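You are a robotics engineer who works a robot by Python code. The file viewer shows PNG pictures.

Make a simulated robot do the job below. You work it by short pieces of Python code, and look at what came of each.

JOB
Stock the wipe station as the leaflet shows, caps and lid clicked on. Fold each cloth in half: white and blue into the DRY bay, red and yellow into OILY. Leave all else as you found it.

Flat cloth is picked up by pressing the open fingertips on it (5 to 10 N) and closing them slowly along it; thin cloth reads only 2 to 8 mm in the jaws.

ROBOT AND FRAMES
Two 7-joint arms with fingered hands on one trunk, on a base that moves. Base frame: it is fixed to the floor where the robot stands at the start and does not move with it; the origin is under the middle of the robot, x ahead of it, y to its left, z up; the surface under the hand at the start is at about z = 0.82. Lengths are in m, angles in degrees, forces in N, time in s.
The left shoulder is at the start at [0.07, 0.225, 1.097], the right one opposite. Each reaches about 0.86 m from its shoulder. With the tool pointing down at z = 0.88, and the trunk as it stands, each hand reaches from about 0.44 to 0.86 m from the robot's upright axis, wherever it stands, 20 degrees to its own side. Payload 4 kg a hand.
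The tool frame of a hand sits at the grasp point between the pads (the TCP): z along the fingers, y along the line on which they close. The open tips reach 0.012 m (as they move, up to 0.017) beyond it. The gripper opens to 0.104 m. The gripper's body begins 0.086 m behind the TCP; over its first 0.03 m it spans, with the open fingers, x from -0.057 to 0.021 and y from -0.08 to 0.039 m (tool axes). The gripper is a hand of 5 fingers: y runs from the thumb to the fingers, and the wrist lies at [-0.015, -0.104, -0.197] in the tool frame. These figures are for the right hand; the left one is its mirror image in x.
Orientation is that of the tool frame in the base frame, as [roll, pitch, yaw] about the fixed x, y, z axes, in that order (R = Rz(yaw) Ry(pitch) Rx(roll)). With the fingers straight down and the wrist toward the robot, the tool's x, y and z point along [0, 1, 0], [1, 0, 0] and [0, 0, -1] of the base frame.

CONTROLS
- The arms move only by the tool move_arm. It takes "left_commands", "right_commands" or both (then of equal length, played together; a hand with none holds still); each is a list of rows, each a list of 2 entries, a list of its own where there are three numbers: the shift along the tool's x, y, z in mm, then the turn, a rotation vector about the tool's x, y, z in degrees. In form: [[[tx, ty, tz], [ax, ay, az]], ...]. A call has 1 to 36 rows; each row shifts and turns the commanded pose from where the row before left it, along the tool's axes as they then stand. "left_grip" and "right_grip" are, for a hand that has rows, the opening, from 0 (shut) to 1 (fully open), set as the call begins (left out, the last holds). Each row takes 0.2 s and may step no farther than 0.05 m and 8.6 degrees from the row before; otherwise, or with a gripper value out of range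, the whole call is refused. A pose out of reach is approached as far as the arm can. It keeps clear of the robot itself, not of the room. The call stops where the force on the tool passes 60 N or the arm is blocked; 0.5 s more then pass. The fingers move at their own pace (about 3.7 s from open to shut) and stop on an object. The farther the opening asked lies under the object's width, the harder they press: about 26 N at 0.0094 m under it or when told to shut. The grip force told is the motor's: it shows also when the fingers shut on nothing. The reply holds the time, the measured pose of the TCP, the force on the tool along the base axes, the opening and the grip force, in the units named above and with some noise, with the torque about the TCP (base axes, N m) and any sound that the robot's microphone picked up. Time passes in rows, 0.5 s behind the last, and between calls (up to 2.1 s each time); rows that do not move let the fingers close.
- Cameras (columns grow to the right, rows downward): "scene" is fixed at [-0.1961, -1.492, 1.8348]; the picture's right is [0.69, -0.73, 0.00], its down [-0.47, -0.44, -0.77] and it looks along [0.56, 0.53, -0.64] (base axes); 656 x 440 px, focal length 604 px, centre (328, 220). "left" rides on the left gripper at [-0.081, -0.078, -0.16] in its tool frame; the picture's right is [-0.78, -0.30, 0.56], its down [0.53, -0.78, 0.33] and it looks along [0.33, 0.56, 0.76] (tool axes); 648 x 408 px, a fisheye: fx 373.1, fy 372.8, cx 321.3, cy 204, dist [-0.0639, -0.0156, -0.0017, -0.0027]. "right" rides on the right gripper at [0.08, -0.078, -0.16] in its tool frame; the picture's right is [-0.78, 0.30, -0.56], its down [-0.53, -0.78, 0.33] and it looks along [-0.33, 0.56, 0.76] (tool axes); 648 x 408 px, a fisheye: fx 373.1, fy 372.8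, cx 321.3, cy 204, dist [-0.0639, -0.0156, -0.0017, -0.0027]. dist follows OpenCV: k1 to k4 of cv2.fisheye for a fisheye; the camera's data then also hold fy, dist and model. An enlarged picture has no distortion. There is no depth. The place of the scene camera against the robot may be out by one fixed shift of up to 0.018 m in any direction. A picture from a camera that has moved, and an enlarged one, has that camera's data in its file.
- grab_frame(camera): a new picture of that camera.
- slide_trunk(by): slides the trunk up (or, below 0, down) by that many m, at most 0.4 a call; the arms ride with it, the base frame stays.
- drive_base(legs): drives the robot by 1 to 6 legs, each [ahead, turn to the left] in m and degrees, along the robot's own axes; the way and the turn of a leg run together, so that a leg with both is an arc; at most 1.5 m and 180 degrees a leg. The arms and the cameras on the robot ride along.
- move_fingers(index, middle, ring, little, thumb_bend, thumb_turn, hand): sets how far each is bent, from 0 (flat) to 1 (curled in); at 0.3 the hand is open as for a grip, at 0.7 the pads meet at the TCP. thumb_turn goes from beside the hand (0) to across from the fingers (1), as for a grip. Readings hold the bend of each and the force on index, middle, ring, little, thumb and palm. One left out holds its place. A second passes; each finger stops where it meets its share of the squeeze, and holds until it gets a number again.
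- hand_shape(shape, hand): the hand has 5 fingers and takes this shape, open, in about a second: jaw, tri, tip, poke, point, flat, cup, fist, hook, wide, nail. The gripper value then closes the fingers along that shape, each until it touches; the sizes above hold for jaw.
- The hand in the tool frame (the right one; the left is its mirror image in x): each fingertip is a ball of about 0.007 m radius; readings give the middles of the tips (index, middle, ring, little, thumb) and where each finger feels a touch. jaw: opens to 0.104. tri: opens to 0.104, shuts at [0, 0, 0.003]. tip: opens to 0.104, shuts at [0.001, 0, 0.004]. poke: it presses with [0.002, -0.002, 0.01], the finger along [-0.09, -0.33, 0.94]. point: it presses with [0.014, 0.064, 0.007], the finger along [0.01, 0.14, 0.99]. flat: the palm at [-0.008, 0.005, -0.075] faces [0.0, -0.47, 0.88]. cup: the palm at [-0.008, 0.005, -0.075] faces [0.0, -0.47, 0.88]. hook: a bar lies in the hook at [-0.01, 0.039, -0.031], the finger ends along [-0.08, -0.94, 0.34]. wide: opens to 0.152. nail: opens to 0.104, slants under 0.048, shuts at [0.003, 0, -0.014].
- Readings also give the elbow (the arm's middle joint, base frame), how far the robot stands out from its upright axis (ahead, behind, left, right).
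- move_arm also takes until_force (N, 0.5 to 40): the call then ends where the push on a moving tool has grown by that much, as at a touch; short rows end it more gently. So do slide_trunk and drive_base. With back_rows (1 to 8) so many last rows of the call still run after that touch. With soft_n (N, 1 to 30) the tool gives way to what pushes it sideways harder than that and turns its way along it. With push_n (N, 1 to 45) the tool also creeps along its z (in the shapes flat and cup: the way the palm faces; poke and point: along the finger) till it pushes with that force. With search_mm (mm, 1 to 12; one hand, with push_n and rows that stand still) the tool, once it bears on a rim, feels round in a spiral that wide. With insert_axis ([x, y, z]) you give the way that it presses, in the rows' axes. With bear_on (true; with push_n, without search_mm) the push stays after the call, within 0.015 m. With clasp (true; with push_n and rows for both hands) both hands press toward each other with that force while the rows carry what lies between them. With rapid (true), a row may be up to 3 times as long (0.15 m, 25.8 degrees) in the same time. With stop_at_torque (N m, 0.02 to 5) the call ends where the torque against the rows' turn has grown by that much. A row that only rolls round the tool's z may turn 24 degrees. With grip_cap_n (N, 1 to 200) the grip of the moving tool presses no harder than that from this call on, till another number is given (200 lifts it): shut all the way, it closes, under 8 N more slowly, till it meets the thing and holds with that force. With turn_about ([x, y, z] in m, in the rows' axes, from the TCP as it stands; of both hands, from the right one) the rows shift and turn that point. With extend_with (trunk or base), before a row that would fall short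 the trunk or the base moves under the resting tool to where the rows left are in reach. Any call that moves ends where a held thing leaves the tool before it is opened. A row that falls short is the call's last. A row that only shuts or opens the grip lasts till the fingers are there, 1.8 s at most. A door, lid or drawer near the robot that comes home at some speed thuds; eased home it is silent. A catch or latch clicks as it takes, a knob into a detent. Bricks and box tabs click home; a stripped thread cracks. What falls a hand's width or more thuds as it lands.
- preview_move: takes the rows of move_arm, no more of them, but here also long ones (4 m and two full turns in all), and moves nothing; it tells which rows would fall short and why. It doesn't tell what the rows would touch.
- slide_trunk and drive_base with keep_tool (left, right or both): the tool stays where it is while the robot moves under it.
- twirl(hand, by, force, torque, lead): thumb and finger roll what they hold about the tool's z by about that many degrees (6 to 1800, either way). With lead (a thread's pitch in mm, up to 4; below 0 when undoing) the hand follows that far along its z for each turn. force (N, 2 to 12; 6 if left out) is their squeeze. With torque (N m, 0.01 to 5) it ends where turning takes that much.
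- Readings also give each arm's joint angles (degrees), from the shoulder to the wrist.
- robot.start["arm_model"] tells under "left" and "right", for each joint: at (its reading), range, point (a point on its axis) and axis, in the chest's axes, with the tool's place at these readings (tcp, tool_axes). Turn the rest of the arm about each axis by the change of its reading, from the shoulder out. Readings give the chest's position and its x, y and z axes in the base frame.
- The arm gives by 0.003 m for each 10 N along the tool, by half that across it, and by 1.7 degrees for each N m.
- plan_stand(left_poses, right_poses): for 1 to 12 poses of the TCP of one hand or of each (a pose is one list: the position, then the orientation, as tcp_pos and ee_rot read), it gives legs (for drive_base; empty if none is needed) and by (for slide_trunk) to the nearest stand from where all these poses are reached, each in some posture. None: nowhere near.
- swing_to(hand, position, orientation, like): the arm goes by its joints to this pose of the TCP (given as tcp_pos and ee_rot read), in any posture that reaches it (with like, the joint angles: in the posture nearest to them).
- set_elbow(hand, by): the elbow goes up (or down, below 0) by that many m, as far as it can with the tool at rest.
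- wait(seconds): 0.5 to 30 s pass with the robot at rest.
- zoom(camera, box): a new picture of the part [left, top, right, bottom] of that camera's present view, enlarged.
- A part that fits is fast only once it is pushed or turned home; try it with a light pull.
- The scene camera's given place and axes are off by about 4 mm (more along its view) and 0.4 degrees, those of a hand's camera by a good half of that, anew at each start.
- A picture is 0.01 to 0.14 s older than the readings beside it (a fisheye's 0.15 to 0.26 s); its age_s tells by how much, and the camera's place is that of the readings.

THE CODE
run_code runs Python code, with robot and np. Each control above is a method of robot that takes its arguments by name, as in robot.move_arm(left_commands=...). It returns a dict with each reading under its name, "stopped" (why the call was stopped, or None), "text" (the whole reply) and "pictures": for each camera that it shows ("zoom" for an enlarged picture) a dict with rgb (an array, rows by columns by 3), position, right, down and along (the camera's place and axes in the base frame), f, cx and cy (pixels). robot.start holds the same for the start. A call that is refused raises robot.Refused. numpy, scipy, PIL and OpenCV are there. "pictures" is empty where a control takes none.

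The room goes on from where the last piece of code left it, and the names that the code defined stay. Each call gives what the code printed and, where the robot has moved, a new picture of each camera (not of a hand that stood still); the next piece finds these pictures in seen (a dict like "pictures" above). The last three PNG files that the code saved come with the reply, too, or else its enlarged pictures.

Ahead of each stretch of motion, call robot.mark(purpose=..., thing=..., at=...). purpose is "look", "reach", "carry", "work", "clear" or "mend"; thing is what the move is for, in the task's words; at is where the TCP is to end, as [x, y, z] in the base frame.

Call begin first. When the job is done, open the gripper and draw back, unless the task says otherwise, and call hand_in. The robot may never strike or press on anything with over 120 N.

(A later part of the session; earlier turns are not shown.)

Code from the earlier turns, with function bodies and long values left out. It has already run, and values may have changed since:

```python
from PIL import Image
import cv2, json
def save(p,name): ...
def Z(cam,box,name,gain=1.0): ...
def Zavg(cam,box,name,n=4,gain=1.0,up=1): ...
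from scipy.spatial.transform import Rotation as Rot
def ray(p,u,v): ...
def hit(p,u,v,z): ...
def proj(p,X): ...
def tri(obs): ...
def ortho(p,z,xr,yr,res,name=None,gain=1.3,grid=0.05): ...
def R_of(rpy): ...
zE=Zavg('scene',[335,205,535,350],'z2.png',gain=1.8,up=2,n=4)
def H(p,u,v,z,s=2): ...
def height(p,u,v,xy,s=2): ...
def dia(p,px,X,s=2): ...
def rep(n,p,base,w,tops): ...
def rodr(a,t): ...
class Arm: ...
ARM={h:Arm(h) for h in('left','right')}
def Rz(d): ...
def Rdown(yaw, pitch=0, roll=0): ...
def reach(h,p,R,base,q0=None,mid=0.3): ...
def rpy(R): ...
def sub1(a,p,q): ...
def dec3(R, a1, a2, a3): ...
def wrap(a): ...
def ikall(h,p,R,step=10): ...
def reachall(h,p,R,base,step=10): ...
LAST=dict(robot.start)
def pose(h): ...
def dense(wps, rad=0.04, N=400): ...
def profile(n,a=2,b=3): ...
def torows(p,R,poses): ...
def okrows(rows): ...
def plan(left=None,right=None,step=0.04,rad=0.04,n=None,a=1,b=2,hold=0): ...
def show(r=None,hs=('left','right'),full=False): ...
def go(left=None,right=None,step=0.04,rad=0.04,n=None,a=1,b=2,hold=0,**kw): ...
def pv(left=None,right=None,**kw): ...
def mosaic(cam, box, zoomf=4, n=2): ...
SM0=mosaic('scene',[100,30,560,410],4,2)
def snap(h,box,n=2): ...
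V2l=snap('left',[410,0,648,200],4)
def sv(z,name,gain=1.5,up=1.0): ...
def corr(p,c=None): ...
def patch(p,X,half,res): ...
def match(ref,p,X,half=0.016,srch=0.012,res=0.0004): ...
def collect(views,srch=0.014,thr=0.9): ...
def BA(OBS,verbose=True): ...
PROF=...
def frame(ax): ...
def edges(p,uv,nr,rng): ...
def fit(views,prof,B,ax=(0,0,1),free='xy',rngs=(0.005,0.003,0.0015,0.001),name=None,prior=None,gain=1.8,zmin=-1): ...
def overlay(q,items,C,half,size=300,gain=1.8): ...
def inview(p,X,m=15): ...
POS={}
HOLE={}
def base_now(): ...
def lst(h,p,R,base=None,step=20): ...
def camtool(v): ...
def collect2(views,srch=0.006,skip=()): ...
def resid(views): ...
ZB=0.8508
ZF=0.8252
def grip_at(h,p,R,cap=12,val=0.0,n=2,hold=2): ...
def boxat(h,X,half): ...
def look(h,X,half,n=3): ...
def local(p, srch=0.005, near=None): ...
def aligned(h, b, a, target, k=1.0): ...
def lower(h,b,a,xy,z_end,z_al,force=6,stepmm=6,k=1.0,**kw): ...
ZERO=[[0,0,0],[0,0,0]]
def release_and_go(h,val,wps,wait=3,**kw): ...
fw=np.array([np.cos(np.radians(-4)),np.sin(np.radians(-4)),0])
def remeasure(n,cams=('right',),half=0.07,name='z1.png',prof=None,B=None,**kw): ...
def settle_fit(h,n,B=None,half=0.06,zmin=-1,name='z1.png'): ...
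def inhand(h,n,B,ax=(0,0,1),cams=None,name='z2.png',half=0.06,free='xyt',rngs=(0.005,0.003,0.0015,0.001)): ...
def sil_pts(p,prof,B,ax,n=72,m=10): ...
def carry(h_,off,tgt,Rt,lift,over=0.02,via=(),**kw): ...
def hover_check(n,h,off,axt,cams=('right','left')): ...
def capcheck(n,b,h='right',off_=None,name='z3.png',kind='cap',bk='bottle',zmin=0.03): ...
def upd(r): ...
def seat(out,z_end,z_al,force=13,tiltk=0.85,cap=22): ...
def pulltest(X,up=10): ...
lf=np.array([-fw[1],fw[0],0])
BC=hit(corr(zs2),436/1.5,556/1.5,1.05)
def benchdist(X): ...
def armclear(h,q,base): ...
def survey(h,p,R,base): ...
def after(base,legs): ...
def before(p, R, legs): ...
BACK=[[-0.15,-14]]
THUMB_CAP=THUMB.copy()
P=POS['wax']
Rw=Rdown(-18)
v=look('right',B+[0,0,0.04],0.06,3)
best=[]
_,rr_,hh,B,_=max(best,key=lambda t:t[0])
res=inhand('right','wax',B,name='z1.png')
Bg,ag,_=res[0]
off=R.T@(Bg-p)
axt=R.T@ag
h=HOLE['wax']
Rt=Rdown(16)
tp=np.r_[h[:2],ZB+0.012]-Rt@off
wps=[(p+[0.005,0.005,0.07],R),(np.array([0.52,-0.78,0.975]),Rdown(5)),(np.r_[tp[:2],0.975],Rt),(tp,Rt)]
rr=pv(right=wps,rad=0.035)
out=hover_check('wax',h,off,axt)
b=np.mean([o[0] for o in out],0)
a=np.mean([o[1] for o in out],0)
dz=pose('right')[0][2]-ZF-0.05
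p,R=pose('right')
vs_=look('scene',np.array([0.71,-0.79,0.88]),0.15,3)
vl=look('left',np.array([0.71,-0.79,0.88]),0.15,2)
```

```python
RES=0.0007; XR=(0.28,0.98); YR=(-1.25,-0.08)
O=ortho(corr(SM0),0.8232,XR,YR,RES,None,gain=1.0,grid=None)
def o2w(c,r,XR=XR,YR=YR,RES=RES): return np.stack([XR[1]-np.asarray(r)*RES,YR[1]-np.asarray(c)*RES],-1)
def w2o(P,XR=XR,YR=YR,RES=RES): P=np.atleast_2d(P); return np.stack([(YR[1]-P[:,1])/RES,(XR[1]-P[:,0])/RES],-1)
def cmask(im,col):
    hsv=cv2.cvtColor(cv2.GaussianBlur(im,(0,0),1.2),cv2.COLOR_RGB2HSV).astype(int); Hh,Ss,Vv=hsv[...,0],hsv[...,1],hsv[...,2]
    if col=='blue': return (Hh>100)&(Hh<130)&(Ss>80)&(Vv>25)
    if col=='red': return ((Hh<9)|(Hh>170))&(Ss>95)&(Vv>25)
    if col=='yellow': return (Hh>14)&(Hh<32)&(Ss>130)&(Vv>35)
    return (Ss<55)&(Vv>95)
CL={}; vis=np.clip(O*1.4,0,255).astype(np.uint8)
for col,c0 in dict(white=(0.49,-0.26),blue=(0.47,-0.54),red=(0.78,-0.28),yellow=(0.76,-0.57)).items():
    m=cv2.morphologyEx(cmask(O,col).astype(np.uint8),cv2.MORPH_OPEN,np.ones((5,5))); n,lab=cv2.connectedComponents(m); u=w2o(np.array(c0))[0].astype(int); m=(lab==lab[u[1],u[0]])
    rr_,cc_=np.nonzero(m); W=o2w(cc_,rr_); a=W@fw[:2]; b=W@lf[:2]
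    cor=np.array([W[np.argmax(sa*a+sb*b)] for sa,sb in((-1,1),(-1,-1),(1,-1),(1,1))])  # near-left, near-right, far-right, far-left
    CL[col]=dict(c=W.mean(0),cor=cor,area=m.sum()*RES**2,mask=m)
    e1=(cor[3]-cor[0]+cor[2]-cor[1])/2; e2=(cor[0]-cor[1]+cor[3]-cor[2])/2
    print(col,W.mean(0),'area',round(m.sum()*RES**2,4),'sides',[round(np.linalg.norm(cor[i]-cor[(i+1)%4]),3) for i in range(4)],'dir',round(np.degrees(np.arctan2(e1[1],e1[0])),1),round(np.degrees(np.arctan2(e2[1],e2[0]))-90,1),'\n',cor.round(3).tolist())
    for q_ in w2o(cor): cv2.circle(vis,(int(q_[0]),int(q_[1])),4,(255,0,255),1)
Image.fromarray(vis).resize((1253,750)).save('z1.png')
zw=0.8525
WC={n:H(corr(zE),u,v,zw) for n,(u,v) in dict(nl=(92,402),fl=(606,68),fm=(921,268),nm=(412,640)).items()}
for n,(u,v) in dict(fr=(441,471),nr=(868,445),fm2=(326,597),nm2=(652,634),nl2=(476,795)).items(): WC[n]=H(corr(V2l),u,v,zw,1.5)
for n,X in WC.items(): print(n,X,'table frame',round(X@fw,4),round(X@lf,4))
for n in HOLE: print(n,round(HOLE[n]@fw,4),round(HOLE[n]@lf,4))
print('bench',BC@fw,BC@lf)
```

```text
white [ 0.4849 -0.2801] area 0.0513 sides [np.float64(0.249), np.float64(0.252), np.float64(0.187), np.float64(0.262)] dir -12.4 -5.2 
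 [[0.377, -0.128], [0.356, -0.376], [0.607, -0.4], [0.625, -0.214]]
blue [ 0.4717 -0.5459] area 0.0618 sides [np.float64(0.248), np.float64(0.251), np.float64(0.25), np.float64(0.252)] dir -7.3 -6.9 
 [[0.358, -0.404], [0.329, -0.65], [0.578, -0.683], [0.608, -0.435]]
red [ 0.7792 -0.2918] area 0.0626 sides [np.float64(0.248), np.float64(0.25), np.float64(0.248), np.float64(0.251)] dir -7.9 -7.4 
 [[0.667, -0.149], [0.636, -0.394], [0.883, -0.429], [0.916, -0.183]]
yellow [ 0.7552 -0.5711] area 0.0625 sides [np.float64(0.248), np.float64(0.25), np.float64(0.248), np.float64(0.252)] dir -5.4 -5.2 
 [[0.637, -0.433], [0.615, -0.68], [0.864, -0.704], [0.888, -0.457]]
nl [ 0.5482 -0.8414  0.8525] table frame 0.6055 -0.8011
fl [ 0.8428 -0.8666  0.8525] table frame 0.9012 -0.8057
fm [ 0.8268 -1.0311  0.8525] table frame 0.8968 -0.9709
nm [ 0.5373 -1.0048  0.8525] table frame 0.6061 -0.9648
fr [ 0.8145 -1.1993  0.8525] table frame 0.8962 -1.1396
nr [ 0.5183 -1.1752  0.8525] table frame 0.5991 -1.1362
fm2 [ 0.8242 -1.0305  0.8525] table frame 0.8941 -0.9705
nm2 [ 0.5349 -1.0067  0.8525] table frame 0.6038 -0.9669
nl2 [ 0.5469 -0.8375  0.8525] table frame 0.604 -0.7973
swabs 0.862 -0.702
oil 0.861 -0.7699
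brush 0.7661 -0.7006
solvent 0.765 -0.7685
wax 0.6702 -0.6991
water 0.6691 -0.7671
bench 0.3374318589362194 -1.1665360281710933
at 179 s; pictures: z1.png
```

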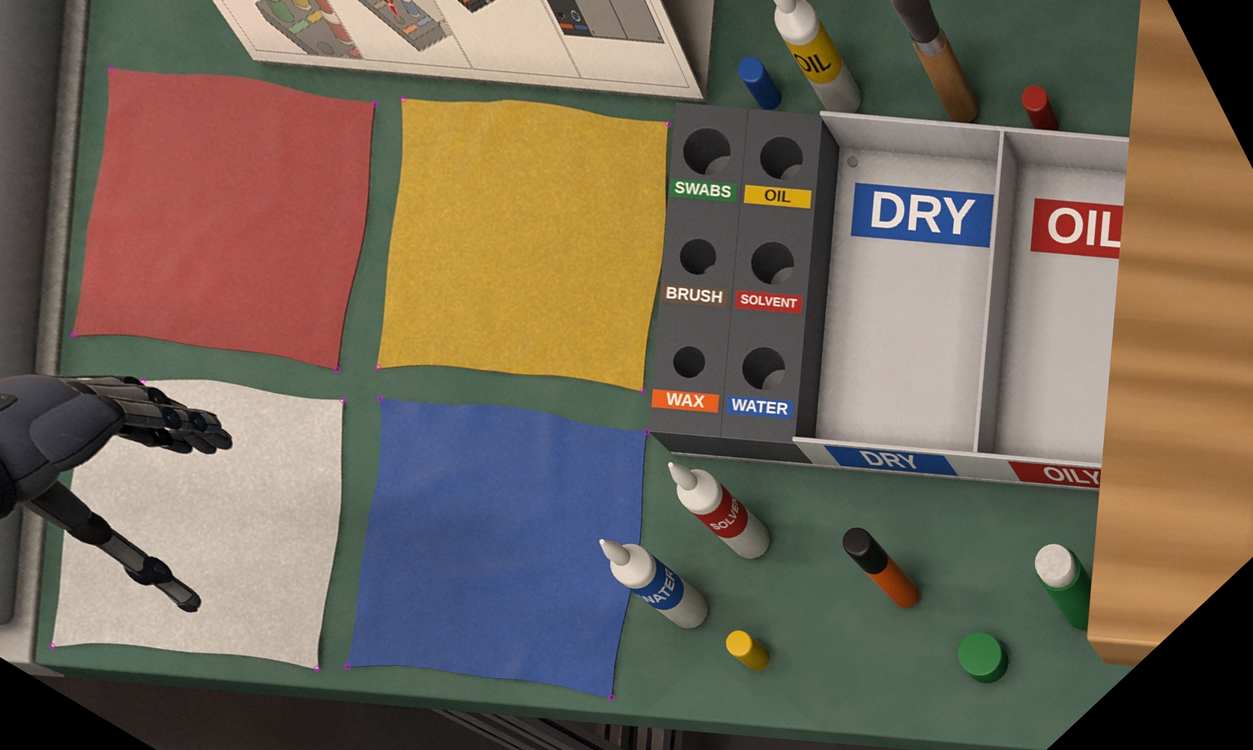

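```python
CL['white']['cor'][3]=CL['white']['cor'][0]+CL['white']['cor'][2]-CL['white']['cor'][1]
CC={'white':(np.array([0.4945,-0.2665]),-5.2),'blue':(np.array([0.4708,-0.545]),-7.1),'red':(np.array([0.7782,-0.291]),-7.6),'yellow':(np.array([0.754,-0.5705]),-5.3)}
SD=-4.85; sf=Rz(SD)[:,0]; sl=Rz(SD)[:,1]
BAY={'DRY':np.mean([WC[k] for k in('nl','fl','fm','nm')],0),'OILY':np.mean([WC[k] for k in('fm2','nm2','fr','nr')],0)}; print(BAY)
SEP=0.19; ROLL=8
def pair(C,yaw,pitch=0,sep=None,roll=None):
    sep=SEP if sep is None else sep; roll=ROLL if roll is None else roll
    Rm=Rdown(yaw,pitch); x=Rm[:,0]; C=np.array(C,float)
    return {'left':(C+x*sep/2,Rdown(yaw,pitch,-roll)),'right':(C-x*sep/2,Rdown(yaw,pitch,roll))}
t=pair([0,0,0],0); print('wrists',[t[h][0]+t[h][1]@[s*0.015,-0.104,-0.197] for h,s in(('left',1),('right',-1))],'cams',[t[h][0]+t[h][1]@[s*0.08,-0.078,-0.16] for h,s in(('left',-1),('right',1))])
def bestsol(h,p,R,base,q3=-92):
    sols,D=reachall(h,p,R,base,12)
    s=[x for x in sols if x[0][5]<0 and x[0][1]<90 and -125<x[0][2]<-55]
    if not s: return None,D
    return min(s,key=lambda x:abs(x[0][2]-q3)),D
def evalpair(C,yaw,base,pitch=0,pr=False):
    t=pair(C,yaw,pitch); sc=1e9
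    for h in t:
        s,D=bestsol(h,*t[h],base)
        if s is None:
            if pr: print('   ',h,'none D=%.3f'%D)
            sc=-99; continue
        cl=min(armclear(h,s[0],base)[:2]); sc=min(sc,s[1],(0.635-D)*700,cl*400)
        if pr: print('   ',h,'D=%.3f'%D,s[0].round(),'m%d'%s[1],'elbow',s[2].round(2),armclear(h,s[0],base))
    return sc
```

```text
{'DRY': array([ 0.6888, -0.936 ,  0.8525]), 'OILY': array([ 0.673 , -1.1029,  0.8525])}
wrists [array([-0.104 ,  0.1373,  0.193 ]), array([-0.104 , -0.1373,  0.193 ])] cams [array([-0.078 ,  0.038 ,  0.1696]), array([-0.078 , -0.038 ,  0.1696])]
at 179 s; pictures: none, as the robot has not moved
```

```python
ROLL=11
import itertools,time
def search(Cs,xs,ys,hds,cz=1.224,top=6):
    out=[]
    for x,y,hd in itertools.product(xs,ys,hds):
        base=(x,y,hd,cz)
        # quick reach screen
        ok=True
        for C,yaw,pt in Cs:
            t=pair(C,yaw,pt)
            for h,s in(('left',1),('right',-1)):
                W=t[h][0]+t[h][1]@[s*0.015,-0.104,-0.197]; Sh=np.array([x,y,cz])+Rz(hd)@[0.07,s*0.225,0]; D=np.linalg.norm(W-Sh)
                if D>0.62 or D<0.29: ok=False
        if ok: out.append((min(evalpair(C,yaw,base,pt) for C,yaw,pt in Cs),base))
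    out.sort(key=lambda t:-t[0]); return out[:top],len(out)
def laypts(b,pitch=-10):
    c=BAY[b]; return [(np.r_[(c+sl*0.07)[:2],0.96],SD-90,0),(np.r_[(c-sl*0.035)[:2],0.845],SD-90,pitch)]
t0=time.time()
for b in BAY:
    print(b,search(laypts(b),(0.08,0.13,0.18),(-0.55,-0.6,-0.65,-0.7,-0.75,-0.8),(-40,-50,-60,-70)))
print(time.time()-t0)
```

```text
DRY ([(np.float64(3.0821888353516442), (0.18, -0.7, -40, 1.224)), (np.float64(0.14881783137479943), (0.18, -0.65, -50, 1.224)), (-99, (0.13, -0.65, -60, 1.224)), (-99, (0.13, -0.7, -50, 1.224)), (-99, (0.13, -0.7, -60, 1.224)), (-99, (0.13, -0.75, -40, 1.224))], 26)
OILY ([(np.float64(0.3784648105899464), (0.18, -0.75, -60, 1.224)), (-14.000000000000002, (0.18, -0.8, -50, 1.224)), (-99, (0.13, -0.8, -60, 1.224)), (-99, (0.13, -0.8, -70, 1.224)), (-99, (0.18, -0.7, -70, 1.224)), (-99, (0.18, -0.75, -70, 1.224))], 8)
1.5409867763519287
at 179 s; pictures: none, as the robot has not moved
```

```python
def lst2(h,p,R,base):
    sols,D=reachall(h,p,R,base,15); print('  ',h,'D=%.3f'%D)
    for q,m,E in sols:
        if q[5]<0: print('       ',q.round(),'m%3d'%m,E.round(2),armclear(h,q,base))
for b,base in(('DRY',(0.18,-0.7,-40,1.224)),('OILY',(0.18,-0.75,-60,1.224))):
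    for C,yaw,pt in laypts(b):
        print(b,C,pt); t=pair(C,yaw,pt)
        for h in t: lst2(h,*t[h],base)
```

```text
55. -106.  -41.] m  9 [ 0.62 -0.63  1.  ] [0.525, 0.409, 0.321]
        [ 42.  29. -11.  79.  67. -97. -36.] m 17 [ 0.64 -0.59  1.02] [0.566, 0.409, 0.321]
        [ 45.  38. -24.  79.  79. -88. -33.] m 27 [ 0.66 -0.55  1.05] [0.585, 0.409, 0.321]
        [ 52.  46. -41.  79.  90. -78. -32.] m 36 [ 0.68 -0.52  1.09] [0.586, 0.409, 0.321]
        [ 63.  52. -61.  79. 102. -68. -33.] m 46 [ 0.69 -0.51  1.13] [0.586, 0.409, 0.321]
   right D=0.502
        [  94.  -21. -106.   84.   74. -104.  163.] m  2 [ 0.41 -1.01  1.24] [0.209, 0.214, 0.325]
        [  84.  -19.  -98.   84.   62. -114.  159.] m  0 [ 0.4  -1.02  1.19] [0.168, 0.173, 0.325]
DRY [ 0.6858 -0.9708  0.845 ] -10
   left D=0.602
        [ 72.  26. -87.  48. 108. -60. -41.] m 45 [ 0.68 -0.66  1.13] [0.501, 0.257, 0.2]
        [  79.   26. -104.   48.  123.  -54.  -44.] m 40 [ 0.69 -0.67  1.16] [0.499, 0.257, 0.2]
        [  85.   24. -120.   48.  140.  -50.  -49.] m 23 [ 0.69 -0.68  1.18] [0.492, 0.257, 0.2]
        [  90.   20. -136.   48.  159.  -47.  -56.] m  5 [ 0.68 -0.7   1.21] [0.481, 0.257, 0.2]
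        [ 90. -12. 139.  48. -96. -65. -92.] m  7 [ 0.59 -0.82  1.21] [0.358, 0.257, 0.2]
        [ 86. -16. 124.  48. -83. -71. -92.] m  7 [ 0.58 -0.84  1.19] [0.338, 0.257, 0.2]
        [ 80. -19. 109.  48. -69. -77. -90.] m  4 [ 0.56 -0.84  1.16] [0.325, 0.257, 0.2]
        [ 74. -20.  93.  48. -56. -83. -87.] m  3 [ 0.55 -0.84  1.14] [0.318, 0.257, 0.2]
        [ 68. -19.  77.  48. -43. -88. -83.] m  3 [ 0.55 -0.83  1.11] [0.319, 0.257, 0.2]
        [ 62. -17.  61.  48. -29. -91. -78.] m  5 [ 0.55 -0.82  1.08] [0.329, 0.257, 0.2]
        [ 57. -14.  46.  48. -15. -94. -72.] m  9 [ 0.55 -0.8   1.06] [0.345, 0.257, 0.2]
        [ 54.  -9.  32.  48.  -1. -95. -66.] m 13 [ 0.56 -0.78  1.04] [0.367, 0.257, 0.2]
        [ 51.  -4.  18.  48.  13. -94. -60.] m 19 [ 0.57 -0.76  1.03] [0.391, 0.257, 0.2]
        [ 50.   2.   4.  48.  27. -92. -54.] m 23 [ 0.59 -0.73  1.03] [0.416, 0.257, 0.2]
        [ 50.   8. -10.  48.  41. -88. -49.] m 26 [ 0.61 -0.71  1.03] [0.44, 0.257, 0.2]
        [ 52.  13. -24.  48.  54. -84. -45.] m 31 [ 0.63 -0.69  1.04] [0.461, 0.257, 0.2]
        [ 55.  18. -39.  48.  67. -78. -41.] m 36 [ 0.64 -0.67  1.06] [0.478, 0.257, 0.2]
        [ 60.  22. -54.  48.  80. -72. -40.] m 42 [ 0.66 -0.66  1.08] [0.491, 0.257, 0.2]
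        [ 66.  25. -70.  48.  94. -66. -39.] m 45 [ 0.67 -0.66  1.1 ] [0.499, 0.257, 0.2]
   right D=0.486
        [  85.   -3. -116.   89.   62.  -84.  157.] m 14 [ 0.36 -1.1   1.19] [0.105, 0.11, 0.204]
        [  75.    1. -105.   89.   52.  -93.  152.] m 20 [ 0.34 -1.11  1.14] [0.059, 0.064, 0.204]
        [  65.    3.  -94.   89.   41. -101.  144.] m 14 [ 0.32 -1.11  1.09] [0.032, 0.037, 0.204]
        [  55.    2.  -82.   89.   28. -107.  135.] m  8 [ 0.3  -1.09  1.04] [0.043, 0.048, 0.204]
        [  45.   -0.  -71.   89.   14. -111.  124.] m  4 [ 0.29 -1.06  1.  ] [0.073, 0.078, 0.204]
        [  36.   -4.  -60.   89.   -0. -112.  113.] m  3 [ 0.27 -1.01  0.97] [0.114, 0.119, 0.204]
        [  28.  -10.  -50.   89.  -15. -110.  102.] m  4 [ 0.26 -0.96  0.94] [0.163, 0.168, 0.204]
        [  20.  -17.  -41.   89.  -29. -106.   91.] m  5 [ 0.25 -0.91  0.94] [0.216, 0.221, 0.204]
        [ 108.  -22. -145.   89.   92.  -52.  165.] m  0 [ 0.4 -1.   1.3] [0.253, 0.232, 0.204]
        [ 102.  -14. -136.   89.   81.  -63.  164.] m  7 [ 0.39 -1.04  1.27] [0.21, 0.2, 0.204]
        [  94.   -8. -126.   89.   72.  -74.  162.] m 10 [ 0.38 -1.08  1.23] [0.157, 0.159, 0.204]
OILY [ 0.6789 -1.0332  0.96  ] 0
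   left D=0.495
        [ 67.  71. -73.  86. 108. -55. -26.] m 55 [ 0.73 -0.65  1.18] [0.468, 0.248, 0.153]
        [  97.   70. -112.   86.  123.  -45.  -32.] m 34 [ 0.74 -0.66  1.23] [0.468, 0.248, 0.153]
        [-63. 116.  38.  86. 142. -37. -42.] m  3 [ 0.74 -0.68  1.28] [0.468, 0.248, 0.153]
        [ 117.   64. -142.   86.  142.  -37.  -42.] m  4 [ 0.74 -0.68  1.28] [0.468, 0.248, 0.153]
        [ -50.  144.   -6.   86. -143.  -37.  -95.] m  2 [ 0.69 -0.79  1.38] [0.466, 0.248, 0.153]
        [ 118.    8.  144.   86.  -97.  -65. -115.] m  3 [ 0.61 -0.92  1.36] [0.365, 0.248, 0.153]
        [ 111.    1.  133.   86.  -86.  -75. -115.] m 14 [ 0.58 -0.96  1.33] [0.318, 0.248, 0.153]
        [ 104.   -5.  121.   86.  -76.  -85. -113.] m 17 [ 0.56 -0.98  1.29] [0.269, 0.247, 0.153]
        [  94.   -9.  109.   86.  -65.  -95. -110.] m 13 [ 0.54 -1.    1.24] [0.223, 0.228, 0.153]
        [  85.  -11.   96.   86.  -53. -104. -104.] m 10 [ 0.53 -1.    1.19] [0.187, 0.192, 0.153]
        [  74.  -11.   83.   86.  -40. -112.  -97.] m  2 [ 0.53 -0.99  1.14] [0.169, 0.174, 0.153]
        [  36.   18.   25.   86.   39. -112.  -42.] m  2 [ 0.6  -0.82  0.98] [0.334, 0.248, 0.153]
        [  33.   27.   15.   86.   53. -105.  -34.] m 10 [ 0.63 -0.77  0.99] [0.382, 0.248, 0.153]
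        [ 31.  37.   5.  86.  64. -96. -28.] m 19 [ 0.66 -0.73  1.01] [0.425, 0.248, 0.153]
        [ 31.  47.  -6.  86.  75. -86. -25.] m 29 [ 0.68 -0.69  1.04] [0.457, 0.248, 0.153]
        [ 35.  56. -21.  86.  85. -76. -23.] m 39 [ 0.71 -0.67  1.08] [0.468, 0.248, 0.153]
        [ 45.  65. -41.  86.  96. -65. -23.] m 49 [ 0.72 -0.65  1.13] [0.468, 0.248, 0.153]
   right D=0.526
        [  77.  -23.  -93.   77.   44. -108.  133.] m  0 [ 0.29 -1.1   1.16] [0.079, 0.084, 0.157]
        [  67.  -23.  -84.   77.   29. -114.  125.] m  0 [ 0.28 -1.09  1.11] [0.059, 0.064, 0.157]
OILY [ 0.67   -1.1378  0.845 ] -10
   left D=0.592
        [ 68.  42. -82.  52. 105. -56. -32.] m 50 [ 0.71 -0.81  1.13] [0.36, 0.09, 0.032]
        [  77.   41. -101.   52.  120.  -50.  -35.] m 43 [ 0.71 -0.81  1.16] [0.359, 0.09, 0.032]
        [  85.   39. -120.   52.  138.  -45.  -41.] m 26 [ 0.71 -0.83  1.19] [0.353, 0.09, 0.032]
        [  91.   35. -137.   52.  157.  -41.  -49.] m  6 [ 0.7  -0.85  1.22] [0.345, 0.09, 0.032]
        [ 92.   0. 139.  52. -93. -62. -90.] m  8 [ 0.59 -0.98  1.22] [0.228, 0.09, 0.032]
        [ 87.  -4. 125.  52. -80. -69. -89.] m 18 [ 0.57 -0.99  1.2 ] [0.205, 0.09, 0.032]
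        [ 81.  -7. 111.  52. -67. -75. -87.] m 15 [ 0.55 -0.99  1.17] [0.186, 0.09, 0.032]
        [ 75.  -9.  96.  52. -54. -81. -84.] m 14 [ 0.54 -0.99  1.14] [0.175, 0.09, 0.032]
        [ 69.  -9.  82.  52. -42. -86. -79.] m 14 [ 0.54 -0.98  1.11] [0.174, 0.09, 0.032]
        [ 62.  -7.  67.  52. -28. -90. -74.] m 16 [ 0.54 -0.96  1.08] [0.183, 0.09, 0.032]
        [ 57.  -4.  53.  52. -15. -93. -67.] m 19 [ 0.55 -0.95  1.05] [0.201, 0.09, 0.032]
        [ 52.   1.  40.  52.  -1. -94. -61.] m 21 [ 0.56 -0.92  1.03] [0.225, 0.09, 0.032]
        [ 49.   6.  26.  52.  13. -93. -54.] m 21 [ 0.58 -0.9   1.02] [0.25, 0.09, 0.032]
        [ 46.  12.  13.  52.  26. -91. -47.] m 24 [ 0.6  -0.87  1.02] [0.276, 0.09, 0.032]
        [ 46.  18.  -0.  52.  40. -87. -42.] m 27 [ 0.62 -0.85  1.02] [0.3, 0.09, 0.032]
        [ 47.  25. -14.  52.  53. -82. -37.] m 32 [ 0.64 -0.83  1.03] [0.321, 0.09, 0.032]
        [ 49.  31. -29.  52.  65. -76. -33.] m 38 [ 0.66 -0.82  1.05] [0.338, 0.09, 0.032]
        [ 54.  36. -45.  52.  78. -70. -31.] m 45 [ 0.68 -0.81  1.07] [0.35, 0.09, 0.032]
        [ 60.  40. -63.  52.  91. -63. -30.] m 50 [ 0.7 -0.8  1.1] [0.357, 0.09, 0.032]
   right D=0.551
        [  86.  -15. -119.   69.   66.  -69.  133.] m  8 [ 0.26 -1.14  1.19] [0.088, 0.065, 0.036]
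        [  78.  -11. -108.   69.   55.  -77.  128.] m 11 [ 0.25 -1.15  1.15] [0.049, 0.045, 0.036]
        [ 70. -10. -97.  69.  44. -84. 123.] m 13 [ 0.24 -1.15  1.11] [0.016, 0.019, 0.036]
        [ 62.  -9. -86.  69.  32. -89. 116.] m 13 [ 0.23 -1.13  1.07] [0.006, 0.01, 0.036]
        [ 54. -11. -75.  69.  20. -93. 108.] m 12 [ 0.22 -1.11  1.04] [0.026, 0.028, 0.036]
        [ 46. -14. -64.  69.   7. -95. 100.] m  9 [ 0.22 -1.08  1.01] [0.056, 0.058, 0.036]
        [ 38. -18. -53.  69.  -6. -95.  91.] m  5 [ 0.22 -1.04  0.99] [0.092, 0.091, 0.036]
        [  93.  -19. -130.   69.   77.  -61.  136.] m  3 [ 0.28 -1.13  1.23] [0.127, 0.079, 0.036]
at 179 s; pictures: none, as the robot has not moved
```

```python
def pair2(C,yaw,twL=0,twR=0,pitch=0,rollL=0,rollR=0,sep=None):
    sep=SEP if sep is None else sep; x=Rdown(yaw)[:,0]; C=np.array(C,float); Q=Rot.from_rotvec(-x*pitch,degrees=True).as_matrix()
    return {'left':(C+x*sep/2,Q@Rdown(yaw+twL,0,-rollL)),'right':(C-x*sep/2,Q@Rdown(yaw+twR,0,rollR))}
print(pair2([0,0,0],0,pitch=10)['left'][1][:,2],Rdown(0,10)[:,2])
def camgap(t):
    c={h:t[h][0]+t[h][1]@[s*0.086,-0.087,-0.172] for h,s in(('left',-1),('right',1))}; return np.linalg.norm(c['left']-c['right'])
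def ev(t,base,pr=False):
    sc=1e9
    for h in t:
        s,D=bestsol(h,*t[h],base,-97)
        if s is None:
            if pr: print('   ',h,'none D=%.3f'%D)
            sc=-99; continue
        cl=min(armclear(h,s[0],base)[:2]); sc=min(sc,s[1],(0.635-D)*700,cl*300)
        if pr: print('   ',h,'D=%.3f'%D,s[0].round(),'m%d'%s[1],'elbow',s[2].round(2),armclear(h,s[0],base))
    return sc
def screen(ts,base):
    for t in ts:
        for h,s in(('left',1),('right',-1)):
            W=t[h][0]+t[h][1]@[s*0.015,-0.104,-0.197]; D=np.linalg.norm(W-np.array([base[0],base[1],base[3]])-Rz(base[2])@[0.07,s*0.225,0])
            if D>0.62 or D<0.29: return False
    return True
def srch(ts,xs,ys,hds,czs,top=3):
    out=[(round(float(min(ev(t,b) for t in ts)),1),b) for b in itertools.product(xs,ys,hds,czs) if screen(ts,b)]
    return sorted(out,key=lambda t:-t[0])[:top]
def layposes(b,twL,twR,rl,rr_,pitch=0):
    c=BAY[b]; return [pair2(np.r_[(c+sl*0.07)[:2],0.95],SD-90,twL,twR,0,rl,rr_),pair2(np.r_[(c-sl*0.035)[:2],0.845],SD-90,twL,twR,pitch,rl,rr_)]
for twL,twR,rl,rr_ in((0,15,5,10),(0,30,0,10),(15,25,5,10),(20,30,0,10),(25,40,0,10)):
    print(twL,twR,rl,rr_,'camgap %.3f'%camgap(layposes('DRY',twL,twR,rl,rr_)[0]))
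    for b in BAY: print('   ',b,srch(layposes(b,twL,twR,rl,rr_),(0.06,0.12,0.18),(-0.6,-0.66,-0.72,-0.78,-0.84,-0.9),(-15,-25,-35,-45,-55),(1.224,1.29)))
```

```text
[ 0.1736 -0.     -0.9848] [ 0.1736 -0.     -0.9848]
0 15 5 10 camgap 0.090
    DRY [(11.8, (0.18, -0.6, -45, 1.224)), (9.7, (0.18, -0.66, -45, 1.29)), (6.5, (0.18, -0.6, -55, 1.224))]
    OILY [(12.7, (0.18, -0.72, -55, 1.29)), (3.3, (0.18, -0.72, -55, 1.224)), (1.8, (0.18, -0.78, -45, 1.29))]
0 30 0 10 camgap 0.102
    DRY [(18.3, (0.18, -0.6, -45, 1.224)), (15.2, (0.18, -0.66, -45, 1.29)), (12.9, (0.18, -0.66, -45, 1.224))]
    OILY [(10.2, (0.18, -0.72, -55, 1.29)), (4.4, (0.12, -0.78, -55, 1.29)), (3.0, (0.18, -0.78, -55, 1.29))]
15 25 5 10 camgap 0.094
    DRY [(16.1, (0.18, -0.6, -45, 1.29)), (15.9, (0.18, -0.6, -45, 1.224)), (13.2, (0.18, -0.66, -45, 1.29))]
    OILY [(12.9, (0.18, -0.66, -55, 1.224)), (11.4, (0.18, -0.72, -55, 1.29)), (8.8, (0.12, -0.72, -55, 1.224))]
20 30 0 10 camgap 0.092
    DRY [(22.3, (0.18, -0.6, -45, 1.29)), (18.3, (0.18, -0.6, -35, 1.224)), (18.3, (0.18, -0.6, -45, 1.224))]
    OILY [(11.7, (0.18, -0.66, -55, 1.224)), (10.2, (0.18, -0.72, -55, 1.29)), (9.8, (0.12, -0.72, -55, 1.224))]
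25 40 0 10 camgap 0.108
    DRY [(25.9, (0.18, -0.6, -45, 1.29)), (21.6, (0.18, -0.6, -45, 1.224)), (18.9, (0.12, -0.6, -45, 1.224))]
    OILY [(13.3, (0.12, -0.72, -55, 1.29)), (12.0, (0.18, -0.66, -55, 1.224)), (11.5, (0.18, -0.66, -55, 1.29))]
at 179 s; pictures: none, as the robot has not moved
```

```python
SEP=0.195
def pickposes(col,z,toe=4,roll=8):
    c,yaw=CC[col]; return pair2(np.r_[c,z],yaw,-toe,toe,0,roll,roll)
print(camgap(pickposes('white',0.84)))
for col in CC:
    ts=[pickposes(col,0.835),pickposes(col,0.99)]
    print(col,srch(ts,(0.0,0.06,0.12,0.18),(-0.5,-0.55,-0.6,-0.65),(-15,-5,5,15,25,35,45),(1.26,),top=14))
```

```text
0.08498534875066985
white [(28.5, (0.0, -0.55, 15, 1.26)), (26.4, (0.0, -0.5, 15, 1.26)), (26.2, (0.0, -0.5, 5, 1.26)), (24.9, (0.0, -0.6, 25, 1.26)), (23.2, (0.0, -0.6, 15, 1.26)), (22.4, (0.0, -0.55, 25, 1.26)), (21.9, (0.0, -0.65, 25, 1.26)), (20.9, (0.0, -0.5, 25, 1.26)), (20.3, (0.0, -0.55, 5, 1.26)), (19.5, (0.06, -0.55, 5, 1.26)), (19.2, (0.0, -0.6, 35, 1.26)), (19.0, (0.06, -0.5, 15, 1.26)), (18.9, (0.06, -0.6, 25, 1.26)), (18.8, (0.06, -0.6, 15, 1.26))]
blue [(19.4, (0.0, -0.65, 5, 1.26)), (15.8, (0.0, -0.5, -5, 1.26)), (15.4, (0.0, -0.55, -5, 1.26)), (15.1, (0.0, -0.65, -5, 1.26)), (14.4, (0.0, -0.6, -5, 1.26)), (14.1, (0.0, -0.6, 5, 1.26)), (11.3, (0.0, -0.65, 15, 1.26))]
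red [(36.3, (0.18, -0.5, 15, 1.26)), (33.2, (0.18, -0.55, 15, 1.26)), (28.7, (0.18, -0.5, 5, 1.26)), (23.7, (0.12, -0.5, 5, 1.26)), (21.0, (0.18, -0.6, 15, 1.26)), (19.3, (0.18, -0.55, 5, 1.26)), (16.7, (0.18, -0.5, 25, 1.26)), (15.1, (0.18, -0.5, -5, 1.26)), (13.1, (0.12, -0.55, 5, 1.26)), (9.4, (0.18, -0.6, 5, 1.26)), (4.7, (0.18, -0.55, -5, 1.26)), (-99.0, (0.18, -0.5, -15, 1.26))]
yellow [(48.0, (0.12, -0.65, 5, 1.26)), (46.9, (0.12, -0.55, -5, 1.26)), (46.2, (0.12, -0.6, 5, 1.26)), (43.8, (0.12, -0.5, -5, 1.26)), (40.5, (0.12, -0.55, 5, 1.26)), (40.5, (0.12, -0.6, -5, 1.26)), (38.0, (0.18, -0.5, -5, 1.26)), (37.9, (0.12, -0.5, -15, 1.26)), (37.1, (0.18, -0.55, -5, 1.26)), (36.7, (0.06, -0.5, -5, 1.26)), (36.6, (0.06, -0.55, -5, 1.26)), (36.5, (0.18, -0.65, 5, 1.26)), (35.4, (0.18, -0.6, -5, 1.26)), (35.2, (0.18, -0.65, -5, 1.26))]
at 179 s; pictures: none, as the robot has not moved
```

```python
bW=(0.0108,-0.609,20,1.26)
t=pickposes('white',1.0); ev(t,bW,True); ev(pickposes('white',0.835),bW,True)
q0=np.array(LAST['left_joint angles'])
for tgtp in(t['left'][0]+[0,0.05,0.08],):
    s,D=bestsol('left',tgtp,t['left'][1],bW,-85); qL=s[0]; print(tgtp,qL.round())
    for u in np.linspace(0,1,11):
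        x,R,P,A=ARM['left'].fk(q0*(1-u)+qL*u); o=np.array([bW[0],bW[1],bW[3]]); Rb=Rz(bW[2])
        print(round(u,1),Rb@x+o,'elbow',(Rb@P[3]+o).round(2),'wrist',(Rb@P[5]+o).round(2),'cam',(Rb@(x+R@[-0.08,-0.08,-0.16])+o).round(2))
b0=base_now(); p,R=pose('right'); M=Rz(bW[2]-b0[2]); print('right after turn',M@(p-[b0[0],b0[1],0])+[b0[0],b0[1],0.036], t['right'][0])
```

```text
left D=0.489 [ 80.  55. -88.  88.  90. -47.   4.] m56 elbow [ 0.1  -0.06  1.23] [0.818, 1.039, 1.014]
    right D=0.459 [ 82.   7. -93.  96.  45. -94. 113.] m21 elbow [ 0.47 -0.7   1.21] [0.395, 0.47, 0.755]
    left D=0.537 [ 64.  47. -90.  73.  91. -30.  -7.] m56 elbow [ 0.12 -0.09  1.15] [0.818, 1.029, 1.014]
    right D=0.509 [  65.    4. -102.   82.   28.  -81.  116.] m26 elbow [ 0.43 -0.7   1.12] [0.392, 0.452, 0.742]
[ 0.5033 -0.1194  1.08  ] [ 86.  56. -82.  81.  98. -58.  -5.]
0.0 [ 0.3588 -0.249   1.2257] elbow [ 0.04 -0.05  1.31] wrist [ 0.25 -0.24  1.42] cam [ 0.29 -0.34  1.39]
0.1 [ 0.364  -0.3314  1.2414] elbow [ 0.05 -0.05  1.3 ] wrist [ 0.27 -0.23  1.42] cam [ 0.31 -0.32  1.43]
0.2 [ 0.3769 -0.3857  1.2999] elbow [ 0.05 -0.05  1.3 ] wrist [ 0.3  -0.21  1.41] cam [ 0.35 -0.28  1.46]
0.3 [ 0.4102 -0.3919  1.3776] elbow [ 0.06 -0.05  1.29] wrist [ 0.32 -0.19  1.4 ] cam [ 0.39 -0.22  1.47]
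0.4 [ 0.464  -0.3457  1.4404] elbow [ 0.07 -0.05  1.29] wrist [ 0.33 -0.17  1.39] cam [ 0.43 -0.15  1.43]
0.5 [ 0.526  -0.2619  1.4585] elbow [ 0.07 -0.05  1.28] wrist [ 0.35 -0.15  1.37] cam [ 0.45 -0.11  1.37]
0.6 [ 0.5774 -0.1683  1.4198] elbow [ 0.08 -0.05  1.28] wrist [ 0.37 -0.13  1.36] cam [ 0.44 -0.1   1.3 ]
0.7 [ 0.6019 -0.0948  1.3341] elbow [ 0.08 -0.05  1.27] wrist [ 0.38 -0.12  1.34] cam [ 0.43 -0.11  1.24]
0.8 [ 0.5931 -0.0622  1.2285] elbow [ 0.09 -0.05  1.26] wrist [ 0.39 -0.1   1.32] cam [ 0.41 -0.14  1.22]
0.9 [ 0.556  -0.0745  1.1353] elbow [ 0.09 -0.06  1.26] wrist [ 0.4  -0.08  1.3 ] cam [ 0.41 -0.16  1.23]
1.0 [ 0.5033 -0.1194  1.08  ] elbow [ 0.1  -0.06  1.25] wrist [ 0.41 -0.06  1.27] cam [ 0.42 -0.16  1.25]
right after turn [ 0.5773 -0.3414  1.0211] [ 0.4857 -0.3636  1.    ]
at 179 s; pictures: none, as the robot has not moved
```

```python
robot.mark(purpose='reach',thing='white cloth',at=list(pickposes('white',0.835)['left'][0]))
r=upd(robot.slide_trunk(by=0.036)); show(hs=[])
r=upd(robot.drive_base(legs=[[0,37.7]])); show()
try:
    r=upd(robot.swing_to(hand='left',position=[float(x) for x in tgtp],orientation=[float(x) for x in rpy(t['left'][1])],like=[float(x) for x in qL])); show()
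except robot.Refused as e: print('refused',e)
```

```text
t 180.1 stopped None base [0.0074, -0.6091, -17.7] chest [0.0115, -0.609, 1.2615]
t 182.9 stopped None base [0.0092, -0.6084, 20.0] chest [0.0102, -0.6091, 1.2616]
  left [0.3591, -0.2496, 1.2257] [-180.0, 0.0, 94.9] F [1.0, -0.6, 0.8] w 0.1037 g 0.0 ff [0.1, 0.0, 0.0, 0.1, 0.0, 0.0] q [104.9, 65.1, -73.0, 125.7, -93.8, 85.5, -133.0] el [0.041, -0.049, 1.308]
  right [0.577, -0.3426, 1.0212] [179.6, -0.5, 143.6] F [-0.3, -1.7, 1.0] w 0.0464 g 0.0 ff [0.1, 0.0, 0.0, 0.0, 0.1, 0.0] q [84.6, 14.1, -89.8, 78.4, 63.6, -56.3, 37.8] el [0.477, -0.744, 1.231]
t 187.9 stopped None base [0.0092, -0.6084, 20.0] chest [0.0104, -0.6087, 1.2597]
  left [0.5035, -0.1193, 1.0794] [-180.0, 8.1, 81.0] F [-1.0, 0.2, 1.4] w 0.1037 g 0.1 ff [0.1, 0.1, 0.0, 0.0, 0.0, 0.0] q [83.7, 56.1, -78.1, 80.8, 96.3, -59.6, -4.5] el [0.097, -0.058, 1.242]
  right [0.5772, -0.3423, 1.0211] [179.6, -0.5, 143.6] F [0.6, -1.4, 0.7] w 0.0464 g 0.0 ff [0.0, 0.0, 0.1, 0.0, 0.0, 0.0] q [84.7, 14.1, -89.7, 78.5, 63.8, -56.5, 37.8] el [0.477, -0.744, 1.23]
at 188 s; pictures: scene, right, left
```

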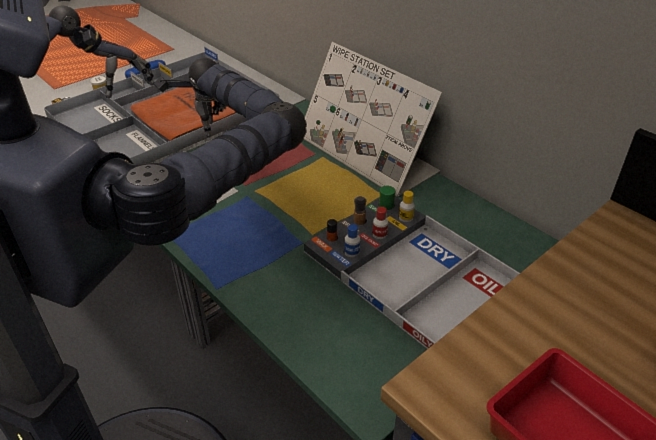

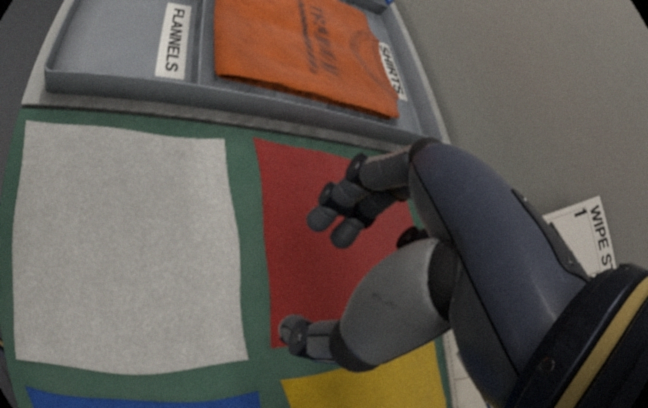

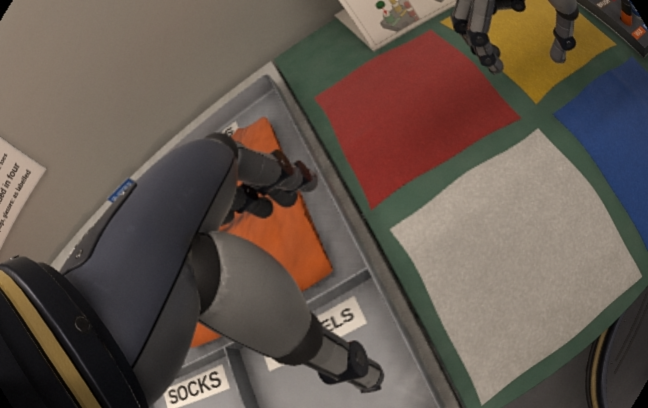

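```python
def full(h,n=2):
    a=[robot.grab_frame(camera=h)['pictures'][h] for i in range(n)]; z=dict(a[0]); z['rgb']=np.mean([x['rgb'].astype(float) for x in a],0)
    if h!='scene': z['hand']=h
    return z
fr_=full('right'); fl_=full('left')
i1=ortho(corr(fr_),0.8232,(0.32,0.68),(-0.45,0.0),0.0007,None,gain=1.5); i2=ortho(corr(fl_),0.8232,(0.32,0.68),(-0.45,0.0),0.0007,None,gain=1.3)
Image.fromarray(np.hstack([i1,i2])).save('z1.png')
print('tray rim corner',tri([(corr(fr_),47,70),(corr(fl_),447,440)]) if False else '')
r=upd(robot.hand_shape(shape='tri',hand='left')); show(hs=['left'],full=True)
def wp2(ts): return dict(left=[t['left'] for t in ts],right=[t['right'] for t in ts])
rr=pv(**wp2([pickposes('white',0.93),pickposes('white',0.84)]))
```

```text
tray rim corner 
t 188.8 stopped None base [0.0092, -0.6084, 20.0] chest [0.0102, -0.6087, 1.2597]
  left [0.5036, -0.1193, 1.0797] [179.9, 8.0, 80.9] F [-1.1, 0.3, 1.5] w 0.1022 g 0.1 ff [0.0, 0.0, 0.1, 0.0, 0.1, 0.0] q [83.7, 56.1, -78.2, 80.9, 96.2, -59.6, -4.5] el [0.097, -0.058, 1.242]
   tips [[-0.0081, 0.058, 0.0027], [0.0086, 0.0601, 0.0034], [0.0253, -0.0067, -0.0526], [0.0369, -0.0095, -0.0562], [0.0005, -0.059, 0.0019]] bend [0.31, 0.3, 0.93, 0.92, 0.3, 0.97] T [0.04, 0.02, -0.16]
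11 rows: every row is in reach
left fingertips at the last pose, as now bent (base frame): [[0.558, -0.187, 0.839], [0.562, -0.171, 0.835], [0.501, -0.137, 0.889], [0.501, -0.124, 0.891], [0.444, -0.16, 0.839]]
right fingertips at the last pose, as now bent (base frame): [[0.517, -0.355, 0.837], [0.516, -0.373, 0.835], [0.478, -0.396, 0.891], [0.476, -0.409, 0.896], [0.455, -0.363, 0.837]]
at 189 s; pictures: scene, z1.png
```

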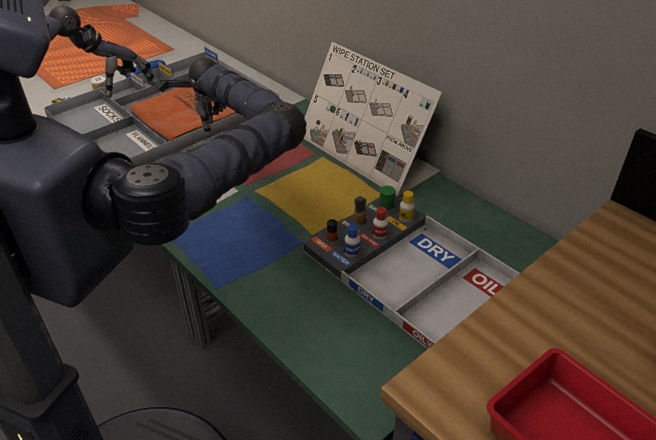

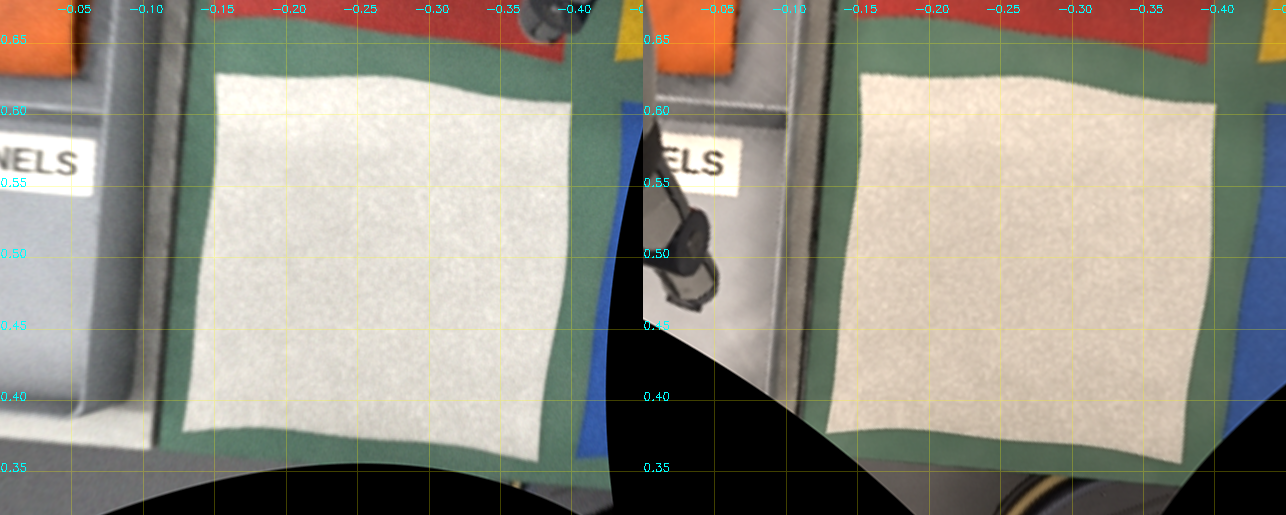

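```python
CC['white']=(np.array([0.4940,-0.2672]),-5.4)
r=go(**wp2([pickposes('white',0.93),pickposes('white',0.841)]),left_grip=0.54,right_grip=0.54,b=3,step=0.035); show(full=True)
r=upd(robot.move_arm(left_commands=[ZERO]*5,right_commands=[ZERO]*5,push_n=7)); show(full=True)
def both(name,C,half=0.13,gain=1.5,cams=('left','right')):
    ims=[]
    for c in cams:
        v=look(c,np.array(C),half,2); ims.append(cv2.resize(np.clip(v['rgb']*(gain if c!='scene' else 1.9),0,255).astype(np.uint8),None,fx=600/v['rgb'].shape[0],fy=600/v['rgb'].shape[0]))
    Image.fromarray(np.hstack(ims)).save(name)
```

```text
t 191.8 stopped None base [0.0092, -0.6084, 20.0] chest [0.0103, -0.6086, 1.2614]
  left [0.5028, -0.1701, 0.8406] [-180.0, 8.1, 80.4] F [-0.4, -0.6, 1.8] w 0.0558 g 0.0 ff [0.1, 0.0, 0.0, 0.0, 0.0, 0.1] q [61.1, 47.3, -84.6, 74.0, 88.0, -33.0, -6.8] el [0.119, -0.087, 1.148]
   tips [[-0.0087, 0.0353, 0.0043], [0.0087, 0.0352, 0.0039], [0.0256, -0.0066, -0.0546], [0.0367, -0.0079, -0.061], [-0.0004, -0.0361, 0.003]] bend [0.48, 0.48, 0.95, 0.96, 0.49, 1.0] T [0.12, 0.11, 0.03]
  right [0.4852, -0.3644, 0.8407] [179.9, -7.9, 88.8] F [1.0, -1.6, 0.8] w 0.0546 g 0.2 ff [0.0, 0.0, 0.1, 0.0, 0.0, 0.0] q [64.0, 4.2, -99.3, 82.7, 26.9, -82.2, 114.7] el [0.432, -0.7, 1.114]
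   tips [[0.0087, 0.0349, 0.0037], [-0.0086, 0.0346, 0.004], [-0.0255, -0.0066, -0.0552], [-0.0378, -0.0093, -0.0619], [0.0004, -0.0365, 0.0032]] bend [0.49, 0.48, 0.95, 0.96, 0.49, 1.0] T [0.25, 0.26, 0.06]
t 193.0 stopped None base [0.0092, -0.6084, 20.0] chest [0.0102, -0.6087, 1.2614]
  left [0.5027, -0.1707, 0.8344] [-180.0, 8.0, 80.4] F [-0.1, -1.1, 1.4] w 0.0558 g 0.1 ff [0.1, 0.0, 0.0, 0.0, 0.0, 0.1] q [60.4, 46.8, -84.5, 73.3, 88.1, -32.4, -7.4] el [0.12, -0.089, 1.144]
   tips [[-0.0087, 0.0353, 0.0043], [0.0087, 0.0352, 0.0039], [0.0256, -0.0066, -0.0546], [0.0367, -0.0079, -0.061], [-0.0004, -0.0361, 0.003]] bend [0.48, 0.48, 0.95, 0.96, 0.49, 1.0] T [0.13, 0.14, -0.1]
  right [0.4855, -0.3636, 0.8341] [179.9, -7.9, 88.7] F [0.7, -1.1, 1.6] w 0.0546 g 0.0 ff [0.1, 0.0, 0.0, 0.1, 0.1, 0.0] q [63.3, 3.8, -99.5, 81.5, 26.3, -81.5, 114.7] el [0.43, -0.699, 1.11]
   tips [[0.0087, 0.0349, 0.0037], [-0.0086, 0.0346, 0.004], [-0.0255, -0.0066, -0.0552], [-0.0378, -0.0093, -0.0619], [0.0004, -0.0365, 0.0032]] bend [0.49, 0.48, 0.95, 0.96, 0.49, 1.0] T [0.25, 0.3, 0.12]
at 193 s; pictures: scene, right, left
```

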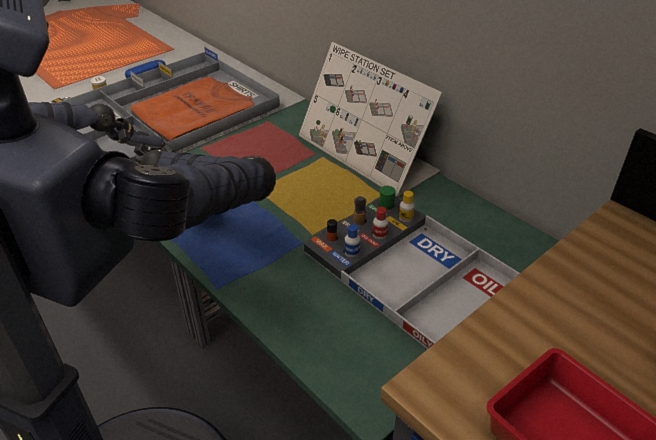

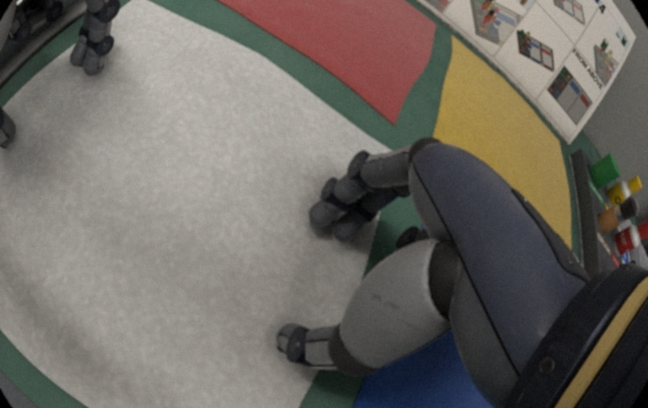

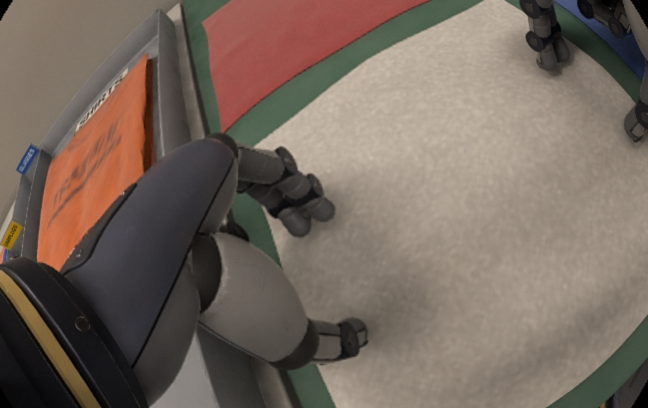

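```python
r=upd(robot.move_arm(left_commands=[[[0,0,0],[0.7,0,0]]]*2+[ZERO]*5,right_commands=[[[0,0,0],[0.7,0,0]]]*2+[ZERO]*5,push_n=7)); show(full=True); print(LAST.get('left_touch'),LAST.get('right_touch'))
print([(pose(h)[0]+np.array(LAST[h+'_fingertips'])[[0,1,4]]@pose(h)[1].T)[:,2] for h in('left','right')])
```

```text
t 194.9 stopped None base [0.0092, -0.6084, 20.0] chest [0.0087, -0.6098, 1.2615]
  left [0.5034, -0.1711, 0.8346] [-179.5, 7.6, 80.8] F [0.3, 0.2, 8.4] w 0.0558 g 0.2 ff [0.0, 0.8, 0.0, 0.1, 0.1, 0.0] q [60.7, 46.2, -84.7, 72.7, 87.3, -33.0, -6.4] el [0.123, -0.09, 1.145]
   tips [[-0.0087, 0.0353, 0.0043], [0.0087, 0.0352, 0.0039], [0.0256, -0.0066, -0.0546], [0.0367, -0.0079, -0.061], [-0.0004, -0.0361, 0.003]] bend [0.48, 0.49, 0.95, 0.96, 0.49, 1.0] T [0.29, -0.11, -0.16]
  right [0.4858, -0.3633, 0.8337] [-179.6, -8.3, 88.5] F [0.8, -1.4, 8.5] w 0.0566 g 0.1 ff [0.0, 0.4, 0.1, 0.1, 0.0, 0.1] q [63.1, 3.9, -99.0, 81.0, 26.6, -80.8, 114.4] el [0.429, -0.699, 1.109]
   tips [[0.0087, 0.0349, 0.0037], [-0.0084, 0.0348, 0.003], [-0.0255, -0.0066, -0.0552], [-0.0378, -0.0093, -0.0619], [0.0004, -0.0365, 0.0032]] bend [0.49, 0.49, 0.95, 0.96, 0.48, 1.0] T [0.07, -0.07, -0.14]
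[None, [0.0127, 0.0344, 0.0132], None, None, None] [None, [-0.0132, 0.0338, 0.012], None, None, None]
[array([0.8312, 0.8293, 0.832 ]), array([0.8311, 0.8293, 0.8308])]
at 195 s; pictures: scene
```

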